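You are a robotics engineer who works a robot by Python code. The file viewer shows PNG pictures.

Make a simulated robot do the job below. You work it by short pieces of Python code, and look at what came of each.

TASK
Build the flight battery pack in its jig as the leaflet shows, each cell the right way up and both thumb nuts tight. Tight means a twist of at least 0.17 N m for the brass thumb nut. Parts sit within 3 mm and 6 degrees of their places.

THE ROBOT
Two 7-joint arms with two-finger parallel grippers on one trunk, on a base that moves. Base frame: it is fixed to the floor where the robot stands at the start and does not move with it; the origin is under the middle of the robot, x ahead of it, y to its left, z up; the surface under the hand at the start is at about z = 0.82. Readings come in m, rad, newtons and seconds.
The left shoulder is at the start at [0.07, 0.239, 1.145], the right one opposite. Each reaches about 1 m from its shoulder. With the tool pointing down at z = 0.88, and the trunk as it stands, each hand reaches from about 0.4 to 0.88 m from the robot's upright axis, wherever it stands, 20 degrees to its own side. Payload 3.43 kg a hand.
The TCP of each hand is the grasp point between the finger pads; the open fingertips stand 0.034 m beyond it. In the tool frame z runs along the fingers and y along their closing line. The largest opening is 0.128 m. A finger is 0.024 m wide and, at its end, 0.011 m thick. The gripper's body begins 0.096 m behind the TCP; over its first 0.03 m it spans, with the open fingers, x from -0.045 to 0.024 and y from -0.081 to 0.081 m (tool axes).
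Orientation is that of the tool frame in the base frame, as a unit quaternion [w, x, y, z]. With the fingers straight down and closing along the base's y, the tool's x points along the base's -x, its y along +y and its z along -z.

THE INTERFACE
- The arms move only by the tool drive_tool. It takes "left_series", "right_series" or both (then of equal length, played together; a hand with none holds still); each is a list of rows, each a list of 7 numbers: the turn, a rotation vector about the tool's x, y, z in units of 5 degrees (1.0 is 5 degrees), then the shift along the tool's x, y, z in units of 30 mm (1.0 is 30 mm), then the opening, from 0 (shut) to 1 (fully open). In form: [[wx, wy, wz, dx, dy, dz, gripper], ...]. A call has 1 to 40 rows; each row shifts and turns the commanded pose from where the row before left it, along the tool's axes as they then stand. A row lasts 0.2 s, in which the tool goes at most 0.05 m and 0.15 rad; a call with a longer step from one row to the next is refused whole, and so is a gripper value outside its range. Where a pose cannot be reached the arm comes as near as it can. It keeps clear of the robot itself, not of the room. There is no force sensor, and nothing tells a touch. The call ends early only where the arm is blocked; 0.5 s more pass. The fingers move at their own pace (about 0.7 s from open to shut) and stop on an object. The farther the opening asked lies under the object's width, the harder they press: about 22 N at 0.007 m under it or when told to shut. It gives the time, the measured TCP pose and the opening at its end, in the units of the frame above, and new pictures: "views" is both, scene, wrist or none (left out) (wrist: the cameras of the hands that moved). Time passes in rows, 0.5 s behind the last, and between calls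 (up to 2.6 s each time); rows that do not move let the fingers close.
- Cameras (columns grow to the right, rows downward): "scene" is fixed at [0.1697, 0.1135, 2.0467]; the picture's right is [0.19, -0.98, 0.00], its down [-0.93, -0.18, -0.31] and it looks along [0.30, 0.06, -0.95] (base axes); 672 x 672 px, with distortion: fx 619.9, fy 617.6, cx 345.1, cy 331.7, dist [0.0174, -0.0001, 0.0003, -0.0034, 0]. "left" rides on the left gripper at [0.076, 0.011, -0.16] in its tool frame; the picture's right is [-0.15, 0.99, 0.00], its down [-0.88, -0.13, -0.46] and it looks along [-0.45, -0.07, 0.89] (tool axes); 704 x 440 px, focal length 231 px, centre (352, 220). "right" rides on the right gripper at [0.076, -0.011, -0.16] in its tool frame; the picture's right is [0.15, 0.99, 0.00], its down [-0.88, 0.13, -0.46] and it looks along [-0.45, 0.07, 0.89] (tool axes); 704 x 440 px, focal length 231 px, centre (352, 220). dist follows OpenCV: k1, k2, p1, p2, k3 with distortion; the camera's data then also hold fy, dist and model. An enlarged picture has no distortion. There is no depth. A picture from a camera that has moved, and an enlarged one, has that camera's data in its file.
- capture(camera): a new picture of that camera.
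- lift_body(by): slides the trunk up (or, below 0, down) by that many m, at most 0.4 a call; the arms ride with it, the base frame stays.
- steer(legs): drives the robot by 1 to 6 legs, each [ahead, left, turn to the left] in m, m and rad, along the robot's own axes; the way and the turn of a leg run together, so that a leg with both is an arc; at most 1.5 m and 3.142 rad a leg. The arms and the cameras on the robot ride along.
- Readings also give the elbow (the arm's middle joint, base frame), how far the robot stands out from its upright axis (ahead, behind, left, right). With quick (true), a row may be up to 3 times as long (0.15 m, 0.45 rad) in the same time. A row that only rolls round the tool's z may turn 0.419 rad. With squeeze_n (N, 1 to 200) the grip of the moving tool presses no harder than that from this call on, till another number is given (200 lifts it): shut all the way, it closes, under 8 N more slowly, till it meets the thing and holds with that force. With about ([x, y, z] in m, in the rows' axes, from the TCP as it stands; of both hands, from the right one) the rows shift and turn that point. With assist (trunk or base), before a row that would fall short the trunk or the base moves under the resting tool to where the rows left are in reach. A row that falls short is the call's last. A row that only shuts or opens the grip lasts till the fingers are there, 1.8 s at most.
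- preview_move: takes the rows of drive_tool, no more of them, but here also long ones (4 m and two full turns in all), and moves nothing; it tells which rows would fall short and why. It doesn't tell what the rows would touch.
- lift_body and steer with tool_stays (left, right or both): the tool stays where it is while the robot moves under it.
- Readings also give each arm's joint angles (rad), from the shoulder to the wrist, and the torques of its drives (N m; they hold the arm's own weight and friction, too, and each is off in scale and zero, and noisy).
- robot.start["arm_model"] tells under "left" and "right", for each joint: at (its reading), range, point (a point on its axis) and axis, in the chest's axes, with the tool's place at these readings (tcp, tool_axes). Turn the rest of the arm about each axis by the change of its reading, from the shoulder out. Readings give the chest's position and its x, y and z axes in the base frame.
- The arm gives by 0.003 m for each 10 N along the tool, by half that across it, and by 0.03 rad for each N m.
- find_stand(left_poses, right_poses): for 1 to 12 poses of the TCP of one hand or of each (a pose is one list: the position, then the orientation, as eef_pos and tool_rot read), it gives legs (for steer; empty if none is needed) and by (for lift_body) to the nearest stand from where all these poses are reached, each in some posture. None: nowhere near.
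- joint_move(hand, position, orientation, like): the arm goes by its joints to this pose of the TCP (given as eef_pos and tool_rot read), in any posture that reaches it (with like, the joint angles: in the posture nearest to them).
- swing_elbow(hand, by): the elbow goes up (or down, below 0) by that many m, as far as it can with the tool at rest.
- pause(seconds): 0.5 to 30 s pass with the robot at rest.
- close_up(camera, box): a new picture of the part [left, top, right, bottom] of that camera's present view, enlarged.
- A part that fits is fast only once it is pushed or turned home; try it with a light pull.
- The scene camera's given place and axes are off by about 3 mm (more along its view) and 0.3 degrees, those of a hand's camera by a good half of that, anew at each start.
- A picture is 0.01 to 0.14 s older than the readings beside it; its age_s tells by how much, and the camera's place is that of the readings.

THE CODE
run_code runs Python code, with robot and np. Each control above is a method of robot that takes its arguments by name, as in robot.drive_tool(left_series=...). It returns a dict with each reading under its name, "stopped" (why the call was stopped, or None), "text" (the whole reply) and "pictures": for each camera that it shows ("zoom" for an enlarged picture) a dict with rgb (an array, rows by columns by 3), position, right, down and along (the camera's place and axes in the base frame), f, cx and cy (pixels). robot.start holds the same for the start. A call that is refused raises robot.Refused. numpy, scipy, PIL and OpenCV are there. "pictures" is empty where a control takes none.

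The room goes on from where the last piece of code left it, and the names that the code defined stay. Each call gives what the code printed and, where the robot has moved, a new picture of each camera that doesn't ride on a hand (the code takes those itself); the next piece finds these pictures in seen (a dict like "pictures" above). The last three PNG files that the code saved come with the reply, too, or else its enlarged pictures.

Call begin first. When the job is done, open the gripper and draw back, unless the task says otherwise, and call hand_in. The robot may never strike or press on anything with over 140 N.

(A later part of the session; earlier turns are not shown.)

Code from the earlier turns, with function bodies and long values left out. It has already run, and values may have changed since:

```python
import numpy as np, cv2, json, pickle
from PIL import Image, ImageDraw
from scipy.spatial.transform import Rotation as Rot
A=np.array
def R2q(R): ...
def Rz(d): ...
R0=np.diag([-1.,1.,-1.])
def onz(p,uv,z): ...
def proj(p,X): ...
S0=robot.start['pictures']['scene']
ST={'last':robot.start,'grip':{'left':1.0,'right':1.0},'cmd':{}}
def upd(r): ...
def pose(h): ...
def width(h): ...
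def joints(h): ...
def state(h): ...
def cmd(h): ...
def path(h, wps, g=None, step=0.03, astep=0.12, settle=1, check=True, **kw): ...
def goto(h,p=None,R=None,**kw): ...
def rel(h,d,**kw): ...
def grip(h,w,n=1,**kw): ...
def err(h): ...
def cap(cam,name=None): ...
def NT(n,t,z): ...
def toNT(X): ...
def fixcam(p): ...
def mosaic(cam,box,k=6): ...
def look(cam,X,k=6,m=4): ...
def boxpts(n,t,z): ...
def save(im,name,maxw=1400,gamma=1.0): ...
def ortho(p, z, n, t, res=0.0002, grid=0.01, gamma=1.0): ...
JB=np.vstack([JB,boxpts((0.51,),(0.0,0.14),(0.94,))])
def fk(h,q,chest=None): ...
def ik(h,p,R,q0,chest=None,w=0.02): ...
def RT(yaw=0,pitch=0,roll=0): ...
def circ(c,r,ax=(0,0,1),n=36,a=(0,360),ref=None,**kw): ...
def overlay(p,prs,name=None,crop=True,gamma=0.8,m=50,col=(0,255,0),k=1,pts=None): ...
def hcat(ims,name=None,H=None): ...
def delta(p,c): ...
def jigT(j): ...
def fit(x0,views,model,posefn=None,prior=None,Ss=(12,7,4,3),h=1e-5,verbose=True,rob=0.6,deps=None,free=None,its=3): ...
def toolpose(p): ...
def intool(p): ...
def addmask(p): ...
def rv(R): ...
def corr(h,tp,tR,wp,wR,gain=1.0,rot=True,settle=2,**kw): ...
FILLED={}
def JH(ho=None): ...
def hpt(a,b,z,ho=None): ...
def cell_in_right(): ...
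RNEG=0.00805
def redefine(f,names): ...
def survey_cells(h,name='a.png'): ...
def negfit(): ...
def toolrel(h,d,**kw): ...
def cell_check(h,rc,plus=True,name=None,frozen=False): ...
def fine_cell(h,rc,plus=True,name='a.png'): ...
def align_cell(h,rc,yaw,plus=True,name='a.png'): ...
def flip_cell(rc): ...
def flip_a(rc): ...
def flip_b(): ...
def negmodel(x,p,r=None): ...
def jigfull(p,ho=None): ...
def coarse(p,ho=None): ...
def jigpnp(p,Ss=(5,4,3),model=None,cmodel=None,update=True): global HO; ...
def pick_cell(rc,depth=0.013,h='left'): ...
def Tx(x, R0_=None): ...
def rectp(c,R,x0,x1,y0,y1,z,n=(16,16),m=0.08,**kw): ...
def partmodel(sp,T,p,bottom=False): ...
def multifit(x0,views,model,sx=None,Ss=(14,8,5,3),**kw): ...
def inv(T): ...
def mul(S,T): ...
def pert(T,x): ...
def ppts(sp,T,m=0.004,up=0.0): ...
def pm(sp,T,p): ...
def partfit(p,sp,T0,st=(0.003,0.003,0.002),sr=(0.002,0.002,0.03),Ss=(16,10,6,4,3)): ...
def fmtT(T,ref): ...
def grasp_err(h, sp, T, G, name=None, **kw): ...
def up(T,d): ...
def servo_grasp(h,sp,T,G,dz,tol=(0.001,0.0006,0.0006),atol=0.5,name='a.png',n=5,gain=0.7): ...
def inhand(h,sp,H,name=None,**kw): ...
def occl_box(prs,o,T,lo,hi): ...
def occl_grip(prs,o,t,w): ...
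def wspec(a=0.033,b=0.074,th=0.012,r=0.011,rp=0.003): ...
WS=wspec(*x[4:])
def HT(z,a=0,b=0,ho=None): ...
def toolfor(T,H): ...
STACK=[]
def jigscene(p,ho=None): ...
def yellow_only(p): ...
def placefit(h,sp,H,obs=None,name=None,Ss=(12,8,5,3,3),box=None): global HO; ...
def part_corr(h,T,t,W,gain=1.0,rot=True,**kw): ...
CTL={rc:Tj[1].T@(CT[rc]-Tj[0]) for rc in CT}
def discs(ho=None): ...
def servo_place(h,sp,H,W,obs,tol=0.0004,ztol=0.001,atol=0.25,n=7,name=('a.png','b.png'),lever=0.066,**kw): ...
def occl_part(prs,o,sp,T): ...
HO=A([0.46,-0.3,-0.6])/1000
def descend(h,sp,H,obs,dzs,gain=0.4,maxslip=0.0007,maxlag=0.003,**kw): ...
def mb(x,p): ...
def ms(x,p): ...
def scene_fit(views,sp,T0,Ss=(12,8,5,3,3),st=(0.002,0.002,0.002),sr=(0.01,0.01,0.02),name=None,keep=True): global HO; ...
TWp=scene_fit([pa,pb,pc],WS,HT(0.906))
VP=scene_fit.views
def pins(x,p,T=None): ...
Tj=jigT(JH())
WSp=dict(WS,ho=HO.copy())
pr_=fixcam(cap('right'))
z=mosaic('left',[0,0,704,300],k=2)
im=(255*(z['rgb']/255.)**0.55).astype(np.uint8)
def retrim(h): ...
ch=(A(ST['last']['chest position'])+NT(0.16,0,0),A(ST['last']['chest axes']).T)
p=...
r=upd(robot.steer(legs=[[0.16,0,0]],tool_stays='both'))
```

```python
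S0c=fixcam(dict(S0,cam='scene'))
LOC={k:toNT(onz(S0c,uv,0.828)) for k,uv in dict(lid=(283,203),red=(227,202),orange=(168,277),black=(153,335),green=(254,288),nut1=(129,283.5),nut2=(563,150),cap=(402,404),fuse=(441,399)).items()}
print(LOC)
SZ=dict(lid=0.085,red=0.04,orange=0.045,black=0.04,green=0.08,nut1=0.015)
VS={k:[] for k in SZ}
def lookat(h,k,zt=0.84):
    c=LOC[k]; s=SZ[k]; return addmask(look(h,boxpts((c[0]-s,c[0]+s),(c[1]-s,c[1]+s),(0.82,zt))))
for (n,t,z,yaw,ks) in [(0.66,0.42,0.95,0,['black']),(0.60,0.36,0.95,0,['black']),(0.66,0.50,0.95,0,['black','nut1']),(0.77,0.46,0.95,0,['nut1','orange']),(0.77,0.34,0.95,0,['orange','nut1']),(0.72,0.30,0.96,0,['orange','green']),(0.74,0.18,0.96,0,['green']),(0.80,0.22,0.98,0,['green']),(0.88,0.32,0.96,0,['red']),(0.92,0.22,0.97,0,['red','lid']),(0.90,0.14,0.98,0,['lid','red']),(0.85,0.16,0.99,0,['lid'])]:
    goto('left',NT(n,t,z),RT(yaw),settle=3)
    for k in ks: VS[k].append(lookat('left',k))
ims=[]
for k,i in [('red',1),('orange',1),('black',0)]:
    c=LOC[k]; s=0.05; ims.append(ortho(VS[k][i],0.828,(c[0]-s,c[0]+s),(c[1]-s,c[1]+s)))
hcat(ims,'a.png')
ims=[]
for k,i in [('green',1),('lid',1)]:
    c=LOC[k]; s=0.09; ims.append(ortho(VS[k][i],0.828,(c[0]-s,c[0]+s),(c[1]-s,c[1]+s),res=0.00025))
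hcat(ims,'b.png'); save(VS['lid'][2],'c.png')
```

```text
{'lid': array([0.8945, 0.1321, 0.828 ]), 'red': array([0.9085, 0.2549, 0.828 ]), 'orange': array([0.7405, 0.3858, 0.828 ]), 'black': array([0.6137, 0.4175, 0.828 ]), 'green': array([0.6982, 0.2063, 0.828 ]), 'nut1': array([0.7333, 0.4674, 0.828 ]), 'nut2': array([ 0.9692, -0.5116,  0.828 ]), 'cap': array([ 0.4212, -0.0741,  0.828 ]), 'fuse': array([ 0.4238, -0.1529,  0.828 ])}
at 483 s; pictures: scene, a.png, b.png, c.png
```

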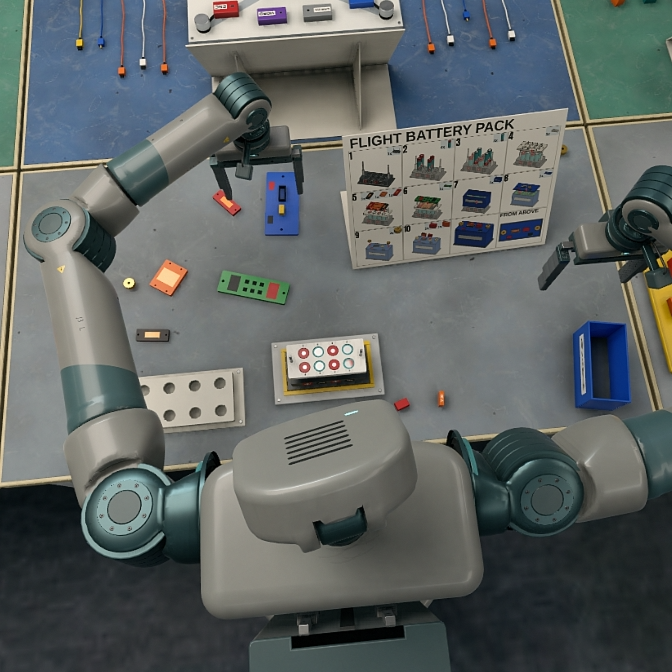

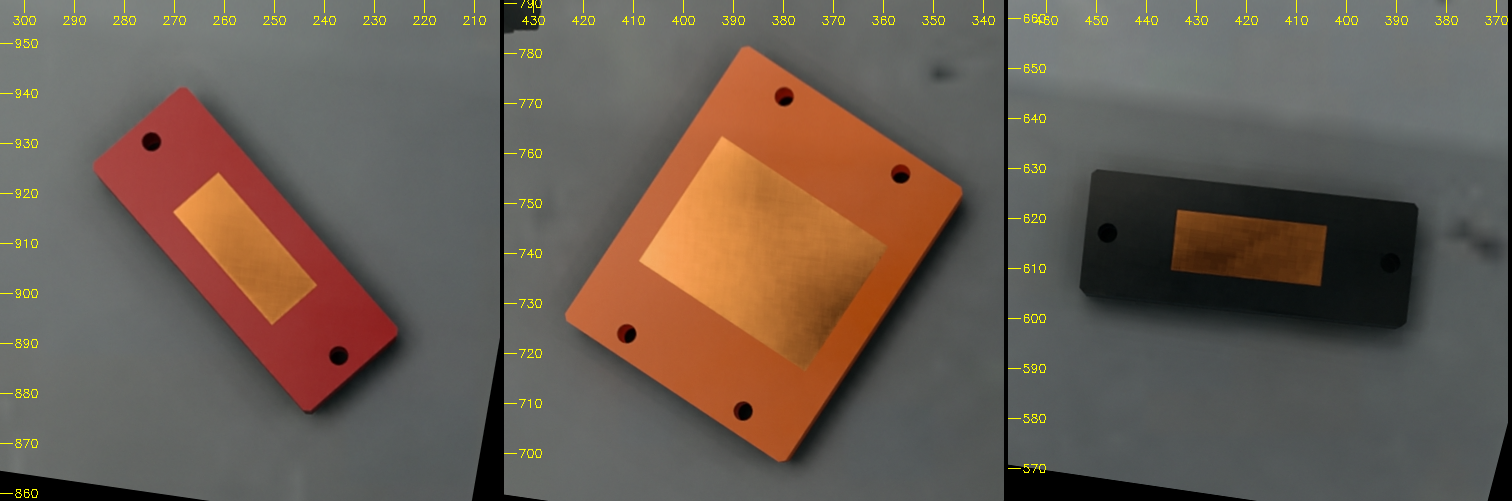

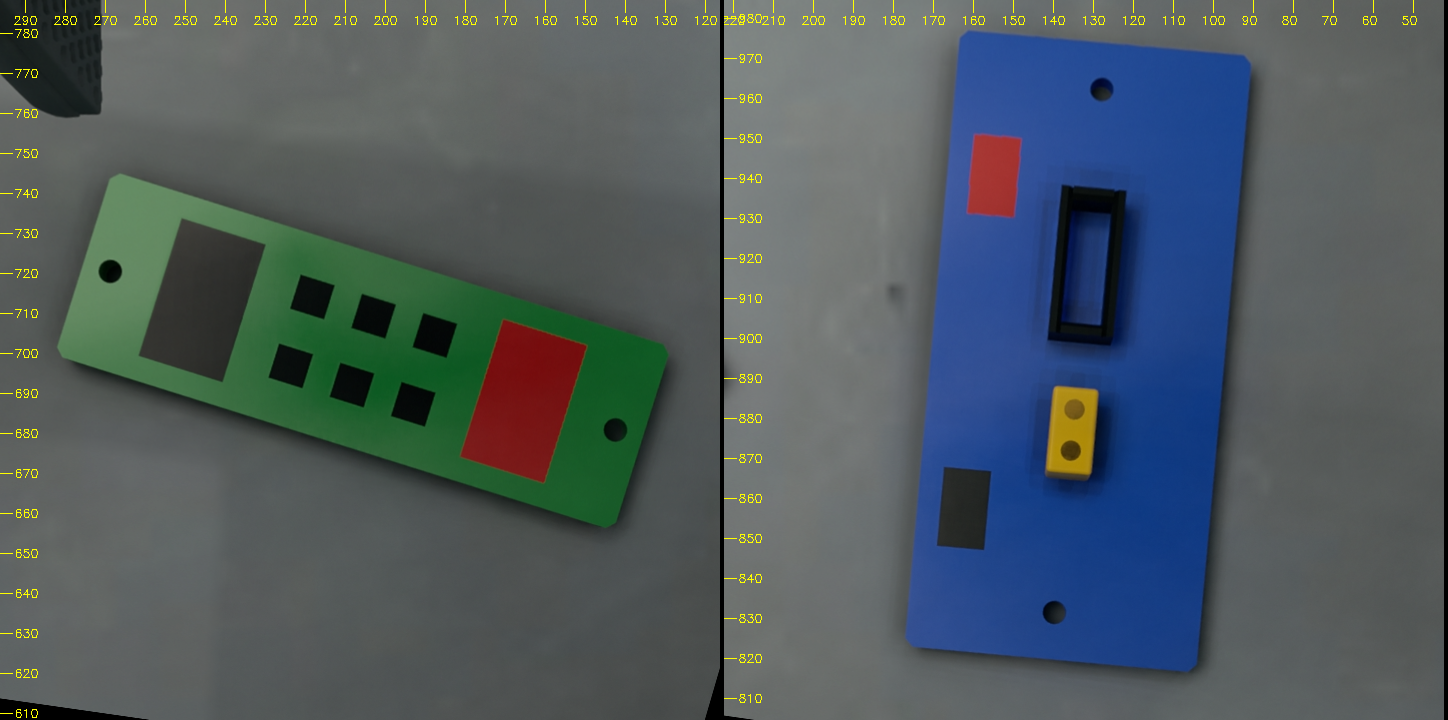

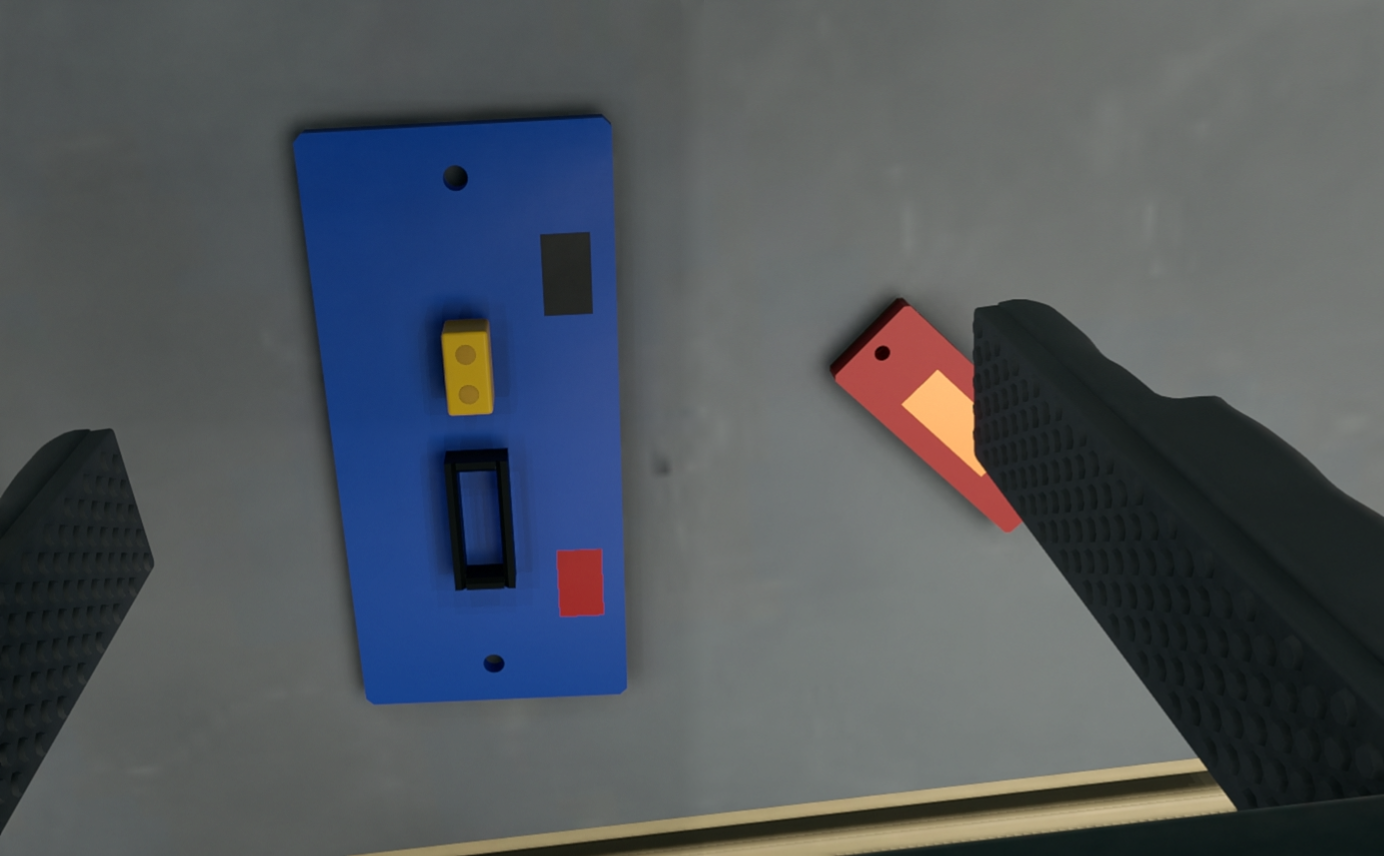

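```python
def busspec(k,a=0.033,b=0.0125,th=0.008,r=0.0019,ca=0.015,cb=0.006):
    ys=(0.014,-0.014) if k=='orange' else (0,)
    return dict(a=a,b=b,th=th,ch={'red':'red','orange':'red','black':'lin'}[k],pol=1 if k=='black' else -1,holes=[(s*0.0285,y,r) for s in (1,-1) for y in ys],rects=[(-ca,ca,-cb,cb,0,'rgb',0)],top='rgb')
def greenspec(a=0.024,b=0.074,th=0.008,r=0.0029,ca=0.018,cb=0.011,cy=0.042,qx=0.009,qy=0.016,qs=0.0045):
    return dict(a=a,b=b,th=th,ch='grn',pol=-1,holes=[(0,s*0.066,r) for s in (1,-1)],rects=[(-ca,ca,s*cy-cb,s*cy+cb,0,'rgb',0) for s in (1,-1)]+[(i*qx-qs,i*qx+qs,j*qy-qs,j*qy+qs,0,'rgb',0) for i in (1,-1) for j in (-1,0,1)])
def lidspec(a=0.037,b=0.078,th=0.005,r=0.0029,cx=-0.024,cy=0.042,ca=0.006,cb=0.010):
    return dict(a=a,b=b,th=th,ch='blu',pol=-1,up=0.014,holes=[(0,s*0.066,r) for s in (1,-1)],rects=[(cx-ca,cx+ca,s*cy-cb,s*cy+cb,0,'rgb',0) for s in (1,-1)])
s_=open('lib11.py').read().replace("else: d['ch']='lin'; d['pol']=-1; d['S']=5","else: d['ch']='rgb'; d['S']=5"); open('lib11.py','w').write(s_); redefine('lib11.py',['partmodel'])
INIT=dict(red=(908.9,255.9,41.1),orange=(739.9,383.9,-33.6),black=(614.2,419.5,83.8),green=(700.8,205.6,162.6),lid=(897,133.8,-95.2))
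SP={}; TP={}; ims=[]
for k,(n,t,y) in INIT.items():
    print(k)
    if k=='green': f=greenspec; d0=[0.024,0.074,0.008,0.0029,0.018,0.011,0.042,0.009,0.016,0.0045]
    elif k=='lid': f=lidspec; d0=[0.037,0.078,0.006,0.0029,-0.024,0.042,0.006,0.010]
    else: f=lambda *a:busspec(k,*a); d0=[0.033,0.0265 if k=='orange' else 0.0125,0.008,0.0019,0.015,0.020 if k=='orange' else 0.006]
    x=multifit([n/1000,t/1000,0.8275 if k!='lid' else 0.826,np.radians(y)]+d0,VS[k],lambda x,p:partmodel(f(*x[4:]),Tx(x[:4]),p,bottom=True),sx=[.01,.01,.003,.1]+[.002]*len(d0))
    SP[k]=f(*x[4:]); TP[k]=Tx(x[:4]); v=fit.views[-1]; ims.append(overlay(v,partmodel(SP[k],TP[k],v,True),m=25))
hcat(ims[:3],'a.png'); hcat(ims[3:],'b.png');
```

```text
red
fit n/med|r|: 148/0.18 154/0.12 141/0.12
x [908.84 255.68 827.71 719.32  33.04  12.56   6.84   1.85  15.08   6.07] 
sd [0.39 0.38 0.56 1.18 0.08 0.03 0.23 0.03 0.06 0.04] max view shift 0.34
orange
Traceback (most recent call last):
  File "code69", line 17, in <module>
    x=multifit([n/1000,t/1000,0.8275 if k!='lid' else 0.826,np.radians(y)]+d0,VS[k],lambda x,p:partmodel(f(*x[4:]),Tx(x[:4]),p,bottom=True),sx=[.01,.01,.003,.1]+[.002]*len(d0))
IndexError: boolean index did not match indexed array along axis 0; size of axis is 278 but size of corresponding boolean axis is 276
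at 483 s; pictures: none, as the robot has not moved
```

```python
s_=open('lib11.py').read()
s_=s_.replace("n=(max(6,int(a/0.0018)),max(6,int(b/0.0018)))","n=(18 if a>0.018 else 8,36 if b>0.05 else 16 if b>0.019 else 8)")
s_=s_.replace("k=int(np.clip(r/0.0005,10,20))","k=20 if r>0.005 else 10")
s_=s_.replace("(max(4,int((x1-x0)/0.002)),max(4,int((y1-y0)/0.002)))","(10 if x1-x0>0.016 else 5,10 if y1-y0>0.016 else 5)")
open('lib11.py','w').write(s_); redefine('lib11.py',['partmodel'])
SP={}; TP={}; ims=[]
for k,(n,t,y) in INIT.items():
    print(k)
    if k=='green': f=greenspec; d0=[0.024,0.074,0.008,0.0029,0.018,0.011,0.042,0.009,0.016,0.0045]
    elif k=='lid': f=lidspec; d0=[0.037,0.078,0.006,0.0029,-0.024,0.042,0.006,0.010]
    else: f=lambda *a:busspec(k,*a); d0=[0.033,0.0265 if k=='orange' else 0.0125,0.008,0.0019,0.015,0.020 if k=='orange' else 0.006]
    x=multifit([n/1000,t/1000,0.8275 if k!='lid' else 0.826,np.radians(y)]+d0,VS[k],lambda x,p:partmodel(f(*x[4:]),Tx(x[:4]),p,bottom=True),sx=[.01,.01,.003,.1]+[.002]*len(d0))
    SP[k]=f(*x[4:]); TP[k]=Tx(x[:4]); v=fit.views[-1]; ims.append(overlay(v,partmodel(SP[k],TP[k],v,True),m=25))
hcat(ims[:3],'a.png'); hcat(ims[3:],'b.png');
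```

```text
red
fit n/med|r|: 140/0.17 148/0.12 135/0.13
x [908.83 255.68 827.7  719.32  33.04  12.56   6.81   1.85  15.08   6.07] 
sd [0.39 0.38 0.56 1.18 0.07 0.03 0.23 0.03 0.07 0.04] max view shift 0.35
orange
fit n/med|r|: 222/0.12 206/0.12 199/0.12
x [ 739.66  384.92  827.78 -585.73   33.12   26.63    7.2     1.87   15.02   20.  ] 
sd [0.37 0.37 0.42 0.83 0.04 0.04 0.26 0.02 0.04 0.05] max view shift 0.73
black
fit n/med|r|: 140/0.19 131/0.21 147/0.19
x [ 615.06  418.82  827.99 1465.36   32.96   12.52    7.57    1.91   15.1     6.1 ] 
sd [0.38 0.37 0.53 1.1  0.06 0.03 0.3  0.03 0.06 0.04] max view shift 0.98
green
fit n/med|r|: 402/0.14 384/0.10 348/0.12
x [ 700.19  206.94  828.27 2837.46   24.07   73.08    7.32    2.89   17.97   10.97   42.02    9.     16.01    4.39] 
sd [0.37 0.37 0.39 0.56 0.02 0.05 0.28 0.03 0.03 0.03 0.04 0.02 0.03 0.02] max view shift 1.09
lid
fit n/med|r|: 233/0.14 208/0.17 226/0.12
x [  897.11   133.49   825.62 -1662.8     36.9     77.85     4.84     2.88   -25.02    42.01     5.92     9.92] 
sd [0.38 0.38 0.41 0.6  0.03 0.06 0.33 0.03 0.04 0.05 0.03 0.05] max view shift 0.56
at 483 s; pictures: a.png, b.png
```

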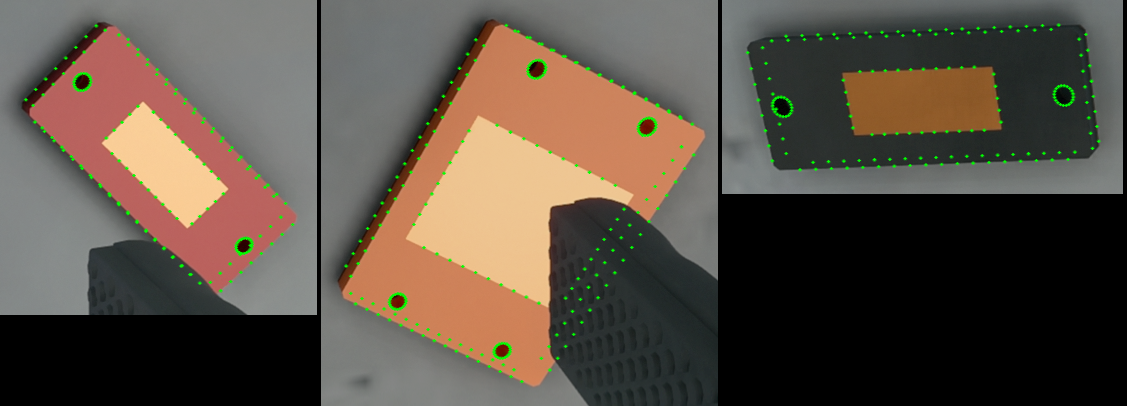

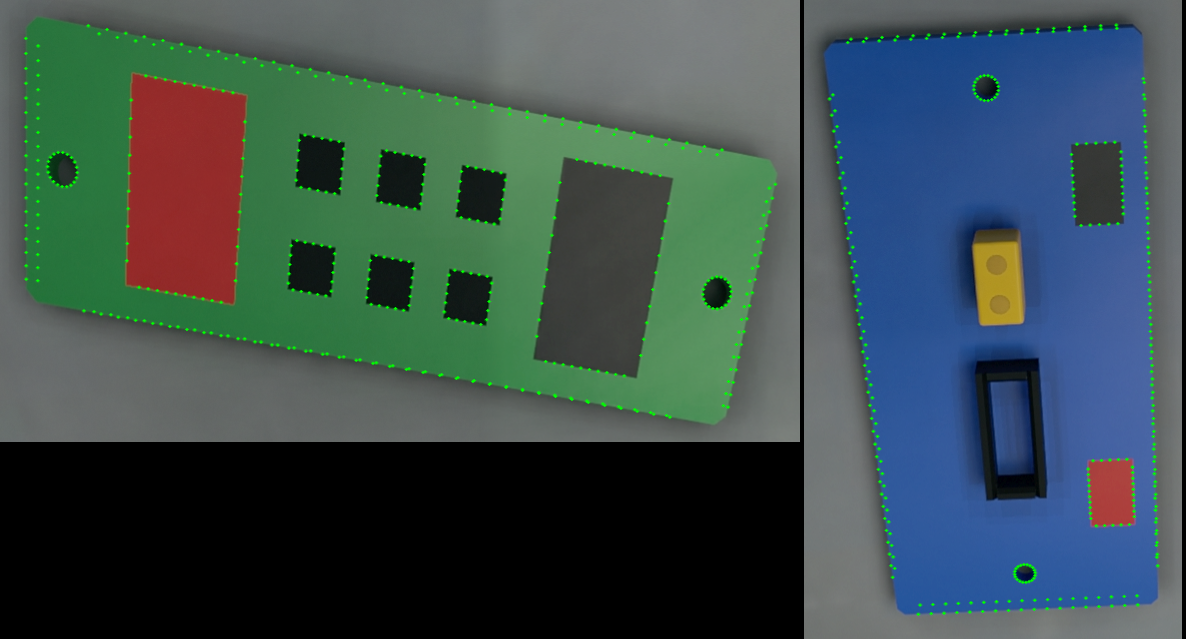

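```python
for k in ('red','orange','black','green'): SP[k]['th']=0.008
SP['lid']['th']=0.0055
def pick_part(h,sp,T,rotz,depth,wopen,off=(0,0),via=None,name='a.png',hover=0.02):
    G=(A([off[0],off[1],0.034-depth]),Rz(rotz)@R0); G=(G[0]+G[1]@A([0,0.0006 if h=='left' else 0.0002,0]),G[1]); w=mul(T,G)
    grip(h,wopen); retrim(h)
    path(h,(via or [])+[up(w,0.10),up(w,hover+0.012)],settle=2); retrim(h); state(h)
    T,t,w=servo_grasp(h,sp,T,G,hover,tol=(0.002,0.0015,0.004),name=name)
    corr(h,*t,*up(w,-hover+0.003),step=0.008)
    T,t,w=servo_grasp(h,sp,T,G,0.0,tol=(0.001,0.001,0.0005),name=name,n=6,gain=0.6)
    return T,t,G
def close_lift(h,sp,T,t,wexp,name='a.png',lift=0.15):
    H=mul(inv(t),T); grip(h,0,n=2); print('width',width(h)); assert abs(width(h)-wexp)<0.003
    rel(h,[0,0,0.015],step=0.005); H=inhand(h,sp,H,name)
    rel(h,[0,0,lift]); return H
Tr,t,G=pick_part('left',SP['red'],TP['red'],90,0.0067,0.082)
```

```text
left p [0.7969 0.5037 0.8877] ypr [147.84   0.03   0.11] w 0.0824 q [ 1.25  0.4  -1.3   1.11 -1.9   1.56 -0.18]
tool-wanted (tool axes) [ -0.28   1.55 -32.43] mm [-0.02 -0.12  0.04] deg fit 0.24/122 part z 0.8262 err [0. 0. 0.]
tool-wanted (tool axes) [  1.05  -0.56 -20.41] mm [-0.02 -0.17  0.07] deg fit 0.30/122 part z 0.8294 err [ 1.  -0.1 -0.3]
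tool-wanted (tool axes) [-0.26  0.12 -2.09] mm [ 0.03 -0.23  0.08] deg fit 0.37/122 part z 0.8277 err [ 1.3  1.2 -0.2]
tool-wanted (tool axes) [ 0.4  -0.08 -0.86] mm [-0.08 -0.31  0.05] deg fit 0.34/122 part z 0.8285 err [ 1.6  0.1 -1. ]
tool-wanted (tool axes) [ 0.42 -0.08 -0.68] mm [-0.08 -0.37  0.05] deg fit 0.35/122 part z 0.8285 err [ 1.7 -0.  -0.7]
tool-wanted (tool axes) [ 0.02 -0.38  0.23] mm [-0.01  0.27  0.1 ] deg fit 0.34/122 part z 0.8288 err [ 0.4  0.2 -1. ]
at 494 s; pictures: scene, a.png
```

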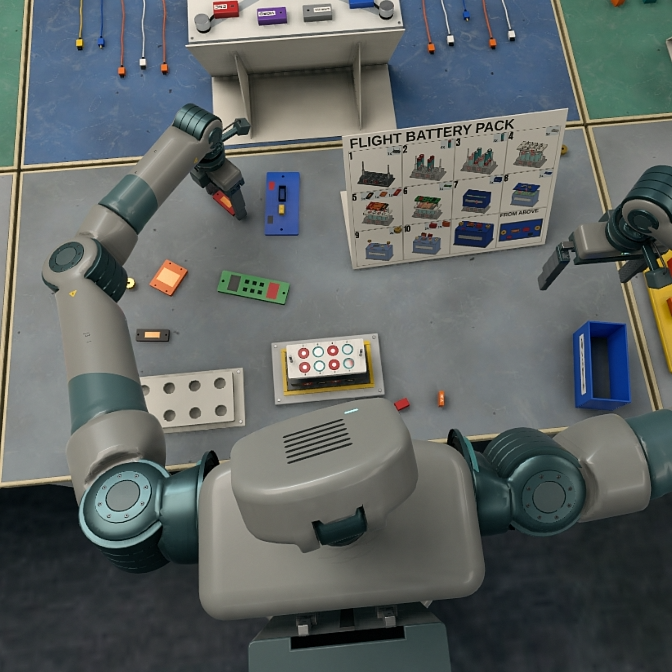

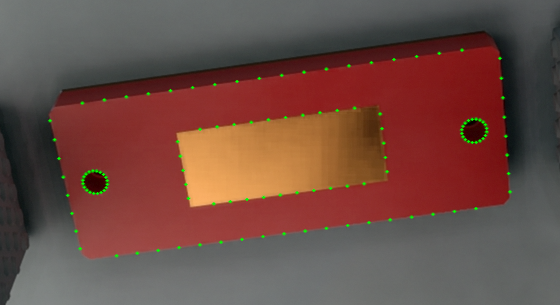

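```python
def inhand(h,sp,H,name=None,**kw):
    tp=pose(h); p=addmask(look(h,ppts(sp,mul(tp,H),up=sp.get('up',0)))); t=intool(p)
    kw.setdefault('sr',(0.005,0.005,0.02))
    H2=partfit(t,sp,H,**kw); print('in hand change',fmtT(H2,H),'fit %.2f/%d'%(partfit.med,partfit.n),'w',width(h))
    if name: overlay(t,pm(sp,H2,t),name)
    return H2
H=close_lift('left',SP['red'],Tr,t,0.0655,lift=0.16)
def WT(dz,b=0,a=0):
    # pose on the white holder's top frame
    sp,T=STACK[0]; T=mul(jigT(JH()),mul(inv(jigT(JH(sp['ho']))),T)); R=jigT(JH())[1]; R=R@Rz(rv(R.T@T[1])[2]); return T[0]+R@A([a,b,dz]),R
def wscene(sp,T,p): return partmodel(sp,T,p)+pins([0.0285,0.0015],p,T)
STACK[0][0]['scene']=wscene
w=toolfor(WT(0.008+0.05,0.042),H); print(rv(w[1]@RT(0).T),toNT(w[0]))
path('left',[(NT(0.75,0.22,1.03),RT(100)),(up(w,0.04))],settle=1); retrim('left'); goto('left',*w,settle=2); state('left')
SB=boxpts((0.45,0.567),(-0.035,0.17),(0.83,0.91))
T,H,t=placefit('left',SP['red'],H,None,['a.png'],box=SB)
```

```text
width 0.0658
in hand change [ 0.38  0.16 -0.15] mm [-0.21  0.01 -0.04] deg fit 0.23/100 w 0.0659
[-0.0611  0.0345 89.8076] [0.5086 0.1093 0.9911]
left p [0.4564 0.2502 0.9893] ypr [106.58   0.16   0.02] w 0.0657 q [ 1.4   0.35 -1.53  2.43 -1.69  1.68  0.5 ]
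part [  1.11  41.79 961.74] mm [-0.66  0.17  0.2 ] deg | slip [-0.03 -0.17  0.36] mm [-0.65 -0.01  0.04] deg | fit 0.31/813 | HO [ 0.44 -0.31 -2.  ] dx 1.1 err [ 0.4 -0.4 -1.8] tq [23.06  0.05  8.79]
at 502 s; pictures: scene, a.png
```

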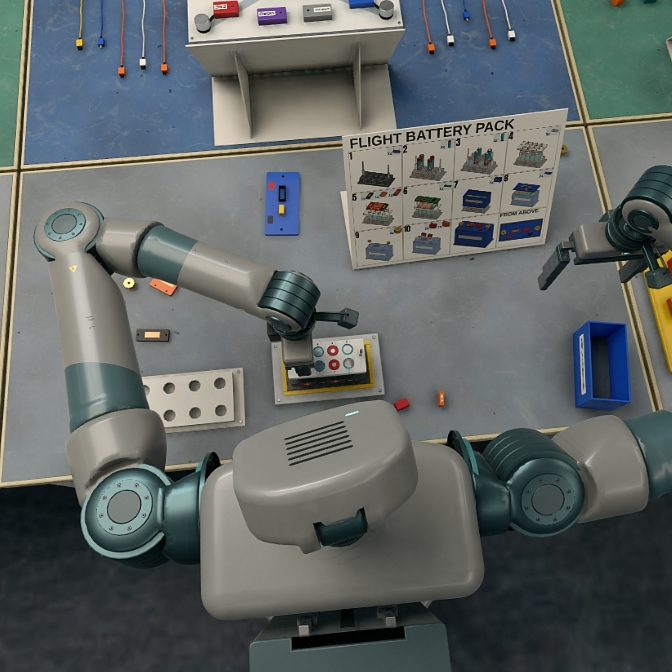

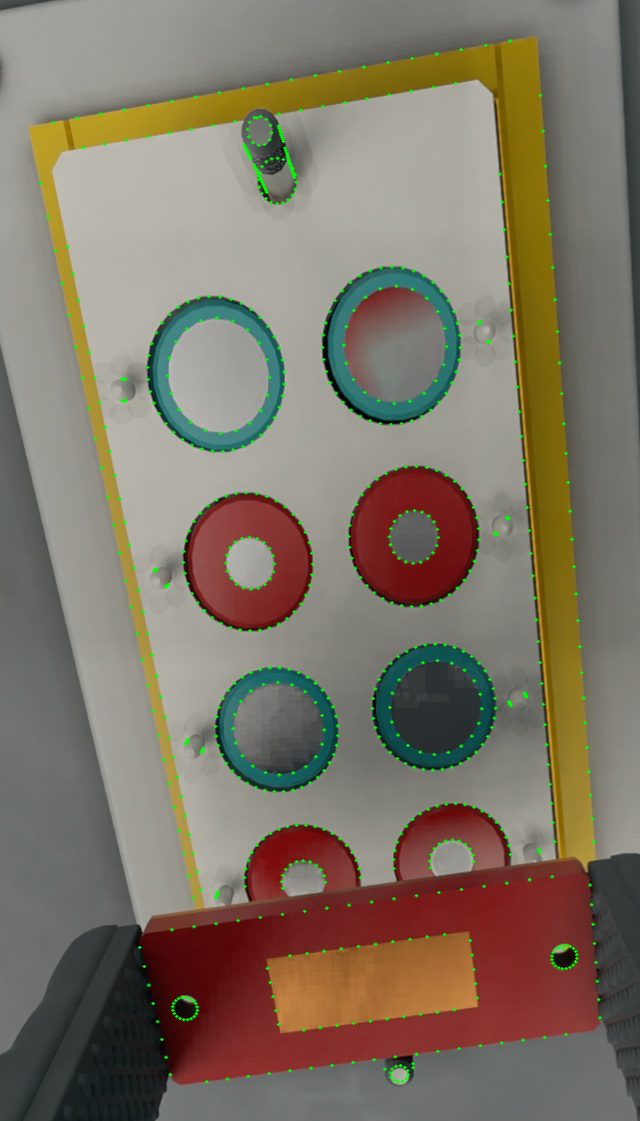

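```python
def flat(T):
    y=np.degrees(np.arctan2(T[1][1,0],T[1][0,0])); return T[0],Rz(y)
def grasp_err(h,sp,T,G,name=None,**kw):
    p=addmask(look(h,ppts(sp,T,up=sp.get('up',0)))); T=flat(partfit(p,sp,flat(T),sr=(0.0005,0.0005,0.03),**kw)); t=toolpose(p); w=mul(T,G)
    print('tool-wanted (tool axes)',fmtT(t,w),'fit %.2f/%d'%(partfit.med,partfit.n),'part z %.4f'%T[0][2],'err',np.round(toNT(err(h)[0]),1))
    if name: overlay(p,pm(sp,T,p),name)
    assert partfit.med<0.7
    return T,t,w
s_=open('lib13.py').read()
s_=s_.replace("sr=(0.01,0.01,0.02))","sr=sp.get('sr',(0.01,0.01,0.02)))").replace("x[3:6]/0.004,","x[3:6]/(A(sp.get('sr',(0.01,0.01,0.02)))*0.4),")
open('lib13.py','w').write(s_); redefine('lib13.py',['placefit'])
for k in ('red','black'): SP[k]['sr']=(0.0005,0.005,0.02)
SP['orange']['sr']=(0.002,0.005,0.02)
e=rv(inv(G)[1].T@H[1]); H=(H[0],inv(G)[1]@Rot.from_rotvec(np.radians([0,e[1],e[2]])).as_matrix())
def servo_place(h,sp,H,W,obs,tol=0.0004,ztol=0.001,atol=0.25,n=7,name=('a.png','b.png'),lever=(0,0.066),**kw):
    for i in range(n):
        T,H,t=placefit(h,sp,H,obs,name,**kw); Wt=W() if callable(W) else W
        assert placefit.med<0.7
        L=[A([s*lever[0],s*lever[1],-sp['th']]) for s in (1,-1)]
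        e=[Wt[1].T@(T[0]+T[1]@l-Wt[0]-Wt[1]@l) for l in L]
        a=rv(Wt[1].T@T[1]); m=max(np.linalg.norm(x[:2]) for x in e); dz=(e[0][2]+e[1][2])/2
        print('   ends',np.round(e[0]*1000,2),np.round(e[1]*1000,2))
        if m<tol and abs(dz)<ztol and np.abs(a[:2]).max()<2*atol: return T,H,t
        if i==n-1: break
        part_corr(h,T,t,Wt,gain=0.55 if max(m,abs(dz))<0.003 else 0.9,rot=np.abs(a).max()>0.25,step=0.008)
    print('not converged'); return T,H,t
T,H,t=servo_place('left',SP['red'],H,lambda:WT(0.008+0.0105,0.042),None,tol=0.00045,ztol=0.0015,lever=(0.0285,0),box=SB)
```

```text
part [  1.12  41.89 961.5 ] mm [-0.09  0.16  0.21] deg | slip [-0.    0.1  -0.24] mm [-0.01 -0.03  0.01] deg | fit 0.32/815 | HO [ 0.46 -0.3  -2.04] dx 1.2 err [ 0.4 -0.4 -1.8] tq [23.06  0.05  8.79]
   ends [ 0.86 -0.39 37.  ] [ 0.86 -0.66 37.16]
part [ -0.54  42.4  929.49] mm [ 0.07 -0.23 -0.32] deg | slip [-0.01 -0.01  0.05] mm [-0.   -0.06 -0.05] deg | fit 0.41/754 | HO [ 0.44 -0.31 -1.2 ] dx 1.2 err [ 0.8 -0.6 -1. ] tq [21.8  -0.44  8.47]
   ends [-0.74 -0.12  5.18] [-0.74  0.14  4.95]
part [ -0.53  42.6  924.67] mm [ 0.02 -0.3  -0.31] deg | slip [ 0.    0.01 -0.07] mm [-0.   -0.05  0.01] deg | fit 0.42/750 | HO [ 0.41 -0.24 -1.43] dx 1.6 err [-0.9  0.1 -1.6] tq [21.05 -0.22  8.05]
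   ends [-0.73  0.07  0.4 ] [-0.72  0.32  0.1 ]
part [  0.7   42.73 924.24] mm [0.13 0.23 0.14] deg | slip [-0.   -0.01  0.04] mm [-0.01 -0.05 -0.03] deg | fit 0.41/758 | HO [ 0.44 -0.28 -1.44] dx 1.4 err [ 1.2  0.7 -1.9] tq [23.36  0.05  7.83]
   ends [ 0.43  0.45 -0.3 ] [ 0.43  0.24 -0.07]
part [  0.88  42.49 924.69] mm [0.14 0.2  0.17] deg | slip [ 0.   -0.02  0.04] mm [-0.   -0.02  0.02] deg | fit 0.40/751 | HO [ 0.45 -0.28 -1.24] dx 1.5 err [ 1.7  0.6 -1.5] tq [22.04 -0.6   8.4 ]
   ends [0.62 0.22 0.16] [ 0.62 -0.01  0.36]
part [  0.85  42.49 924.65] mm [0.14 0.19 0.15] deg | slip [-0.    0.03 -0.06] mm [-0.01 -0.02 -0.02] deg | fit 0.40/758 | HO [ 0.45 -0.29 -1.39] dx 1.5 err [ 1.9  0.7 -1.3] tq [22.47  0.08  8.65]
   ends [0.59 0.21 0.13] [ 0.59 -0.    0.31]
part [ -0.05  42.81 923.89] mm [0.09 0.09 0.11] deg | slip [-0.    0.01 -0.03] mm [-0.01 -0.05 -0.05] deg | fit 0.40/754 | HO [ 0.4  -0.23 -1.97] dx 1.2 err [ 0.8  0.5 -1.3] tq [21.86 -0.6   7.67]
   ends [-0.29  0.51 -0.57] [-0.29  0.34 -0.49]
not converged
at 508 s; pictures: scene, a.png
```

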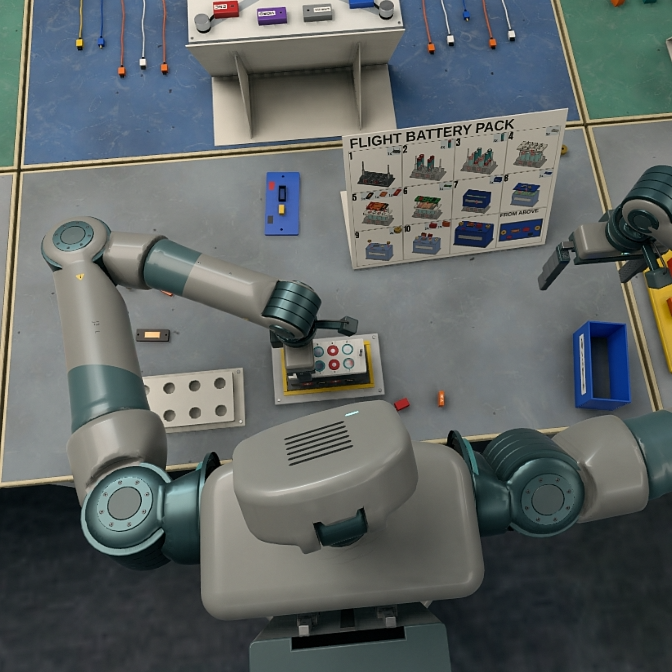

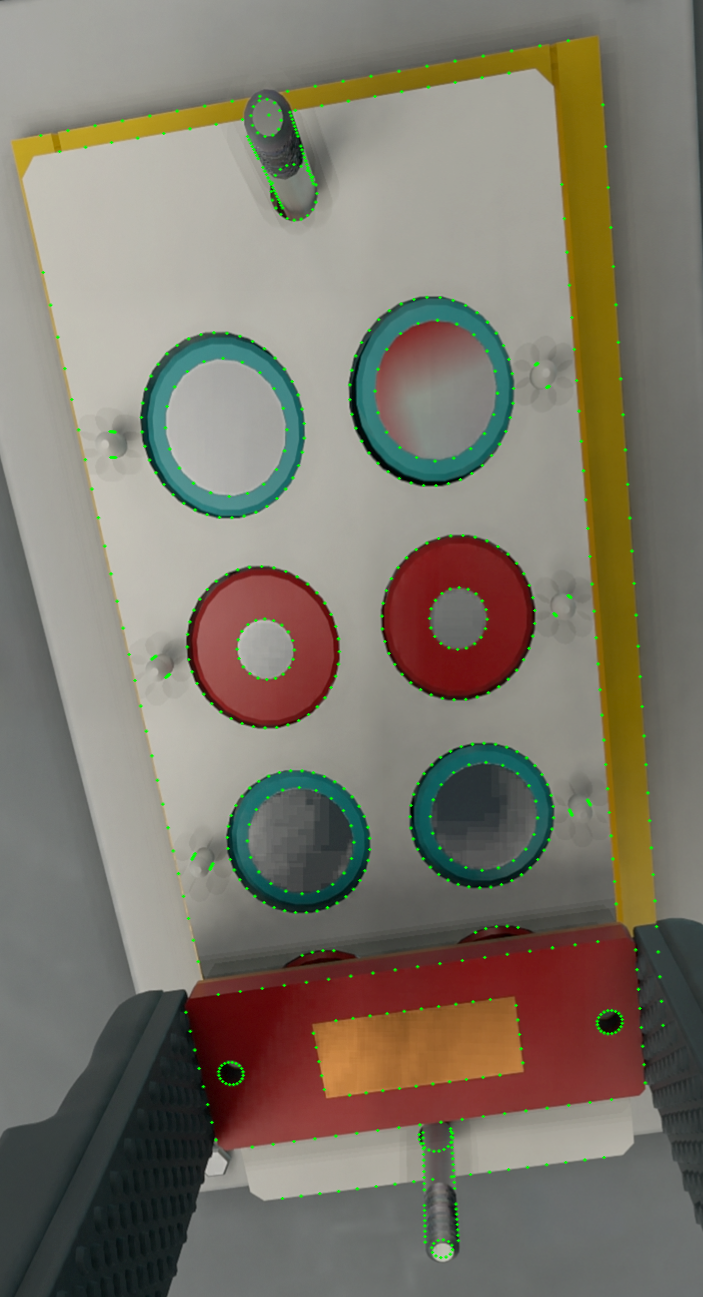

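```python
def descend(h,sp,H,obs,dzs,W=None,gain=0.4,maxslip=0.0007,maxlag=0.002,**kw):
    T,H,t=placefit(h,sp,H,obs,**kw); z=T[0][2]; Hs=H
    for dz in dzs:
        Wt=HT(0) if W is None else W(); e=(Wt[0]-T[0])*gain; e[2]=-dz; z-=dz
        rel(h,e,step=0.003,settle=2); T,H,t=placefit(h,sp,H,obs,**kw)
        sl=np.abs(H[0]-Hs[0]).max(); an=np.abs(rv(Hs[1].T@H[1])).max(); lag=T[0][2]-z
        print('   lag %.1f slip %.2f mm %.2f deg'%(lag*1000,sl*1000,an))
        if sl>maxslip or an>1.0 or lag>maxlag: print('HALT'); break
    return T,H,t
T,H,t=descend('left',SP['red'],H,None,[0.003,0.002,0.002,0.002,0.0015,0.0015],W=lambda:WT(0.008,0.042),name=['a.png'],box=SB)
```

```text
part [ -0.05  42.81 923.91] mm [0.08 0.04 0.09] deg | slip [-0.   -0.01  0.01] mm [-0.01 -0.05 -0.03] deg | fit 0.40/752 | HO [ 0.4  -0.22 -2.02] dx 1.2 err [ 0.8  0.5 -1.3] tq [21.86 -0.6   7.67]
part [  0.06  42.95 920.89] mm [0.08 0.12 0.14] deg | slip [ 0.01  0.05 -0.19] mm [-0.    0.01  0.05] deg | fit 0.39/748 | HO [ 0.46 -0.23 -1.37] dx 0.8 err [ 1.3  0.8 -1. ] tq [21.43 -0.4   7.98]
   lag -0.0 slip 0.19 mm 0.05 deg
part [  0.85  42.24 919.16] mm [0.15 0.17 0.18] deg | slip [-0.    0.03 -0.1 ] mm [-0.    0.05  0.01] deg | fit 0.45/746 | HO [ 0.45 -0.42 -1.91] dx 0.8 err [ 1.3  0.3 -1.3] tq [21.59 -0.63  8.22]
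   lag 0.3 slip 0.28 mm 0.06 deg
part [  0.81  42.41 917.19] mm [0.15 0.15 0.16] deg | slip [-0.    0.01 -0.02] mm [-0.    0.03 -0.01] deg | fit 0.45/740 | HO [ 0.47 -0.62 -2.59] dx 1.3 err [ 2.   1.7 -1.2] tq [21.67  0.41  8.77]
   lag 0.3 slip 0.30 mm 0.09 deg
part [  0.61  42.14 914.2 ] mm [0.16 0.23 0.11] deg | slip [ 0.01  0.07 -0.2 ] mm [-0.    0.06  0.  ] deg | fit 0.48/714 | HO [ 0.53 -0.88 -1.76] dx 0.5 err [ 2.  -0.4 -2.8] tq [22.34  0.26  8.03]
   lag -0.7 slip 0.50 mm 0.15 deg
part [  0.7   42.3  914.17] mm [0.12 0.2  0.13] deg | slip [-0.   -0.    0.02] mm [-0.    0.05  0.01] deg | fit 0.48/724 | HO [ 0.49 -0.88 -1.84] dx 0.5 err [ 2.1 -0.2 -1.3] tq [21.66  0.77  7.86]
   lag 0.8 slip 0.48 mm 0.20 deg
part [  0.54  42.16 914.1 ] mm [-0.03  0.03  0.19] deg | slip [ 0.   -0.01  0.03] mm [-0.    0.02  0.02] deg | fit 0.44/706 | HO [ 0.28 -0.81 -1.06] dx 0.4 err [ 1.9 -0.3  0.1] tq [19.14 -0.26  6.01]
   lag 2.2 slip 0.45 mm 0.22 deg
HALT
at 513 s; pictures: scene, a.png
```

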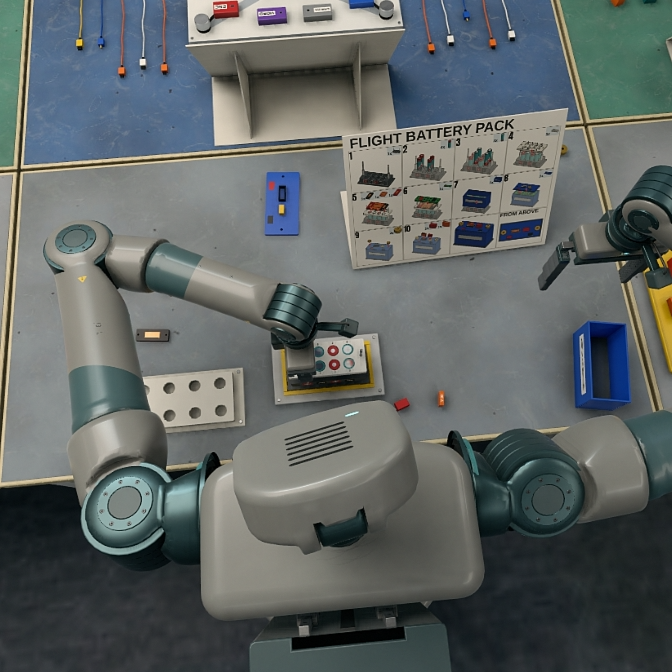

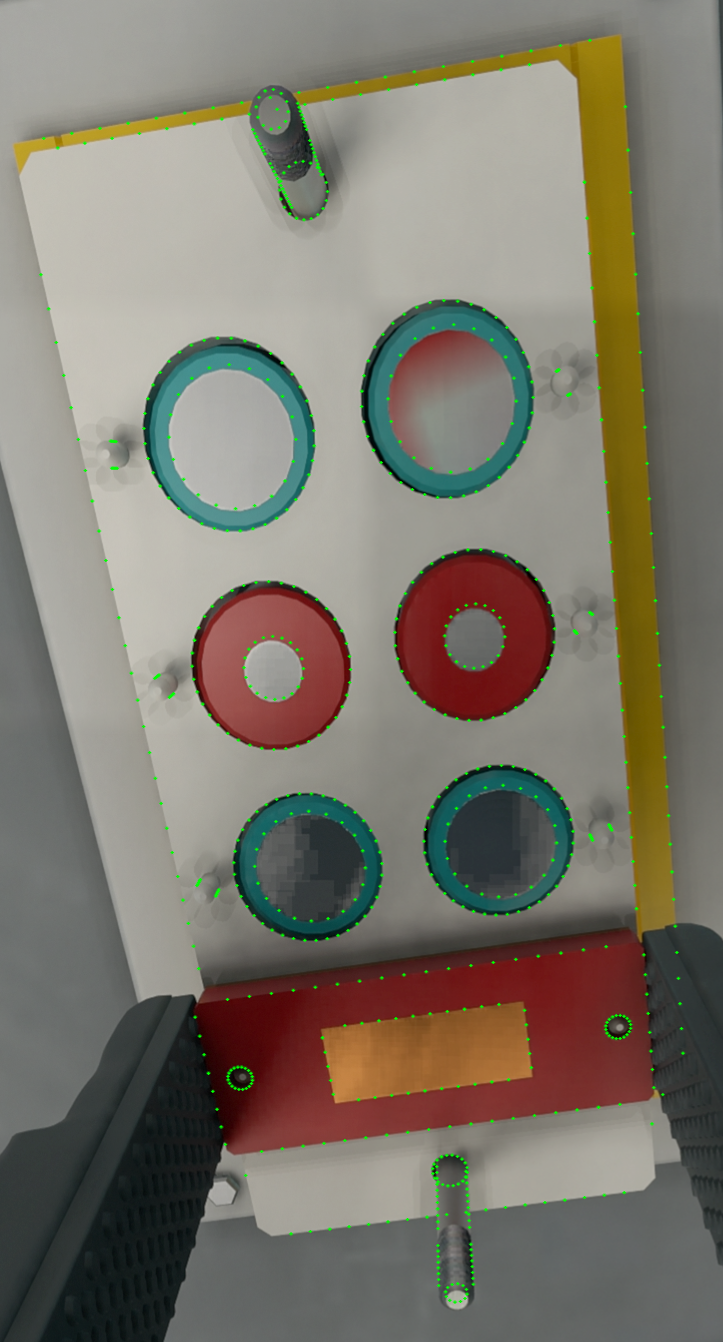

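```python
rel('left',[0,0,0.002],step=0.002); grip('left',0.078,n=2); rel('left',[0,0,0.02],step=0.007,settle=0); rel('left',[0,0,0.04],settle=2)
STACK.append((dict(SP['red'],ho=HO.copy()),T))
def cur(k):
    sp,T=STACK[k]; return mul(jigT(JH()),mul(inv(jigT(JH(sp['ho']))),T))
def restack(views,ks,name=None,Ss=(10,7,5,3,3),cells=True):
    global HO
    N=len(views); h0=HO.copy(); K=len(ks); T0=[cur(k) for k in range(len(STACK))]; old=list(STACK); C0=dict(CTL); b=3+6*K
    def model(x,p):
        for k in range(len(old)):
            T=pert(T0[k],x[3+6*ks.index(k):9+6*ks.index(k)]) if k in ks else T0[k]
            STACK[k]=(dict(old[k][0],ho=None if k in ks else h0),T)
        out=jigscene(p,x[:3])
        return out
    def pr(x): return np.concatenate([(x[:3]-h0)/A([0.0004,0.0004,0.004])]+[x[3+6*i:9+6*i]/A([.001,.001,.001,.003,.005,.02]) for i in range(K)]+[np.r_[x[b+6*i:b+3+6*i]/0.0008,x[b+3+6*i:b+6+6*i]/0.0007] for i in range(N)])*0.5
    CTL.clear()
    try:
        x=fit(np.r_[h0,np.zeros(6*K+6*N)],views,model,lambda x,i:delta(views[i],x[b+6*i:b+6+6*i]),pr,Ss=Ss,deps=lambda i:list(range(b))+list(range(b+6*i,b+6+6*i)))
        model(x,fit.views[0])
    except Exception:
        STACK[:]=old; raise
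    HO=x[:3].copy(); restack.views=fit.views
    for k in ks: STACK[k]=(dict(old[k][0],ho=HO.copy()),STACK[k][1]); print('  stack',k,fmtT(STACK[k][1],HT(0)))
    print('  HO',HO*1000)
    if name:
        for v,nm in zip(restack.views,name):
            prs=jigscene(v); prs=[dict(X=d['X'][d.get('vis',np.ones(len(d['X']),bool))]) for d in prs]; overlay(v,[d for d in prs if len(d['X'])],nm,m=40)
pa=addmask(look('left',SB))
goto('left',NT(0.52,0.09,1.02),RT(0),settle=2); grip('left',0.128); pb=addmask(look('left',JB))
restack([pa,pb],[0,1],['a.png','b.png'])
```

```text
fit n/med|r|: 702/0.26 654/0.21
  stack 0 [  0.32  -0.01 905.23] mm [-0.02  0.07 -0.1 ] deg
  stack 1 [  0.7   41.91 913.6 ] mm [-0.16 -0.02 -0.02] deg
  HO [ 0.1861 -0.3915 -2.4131]
at 520 s; pictures: scene, a.png, b.png
```

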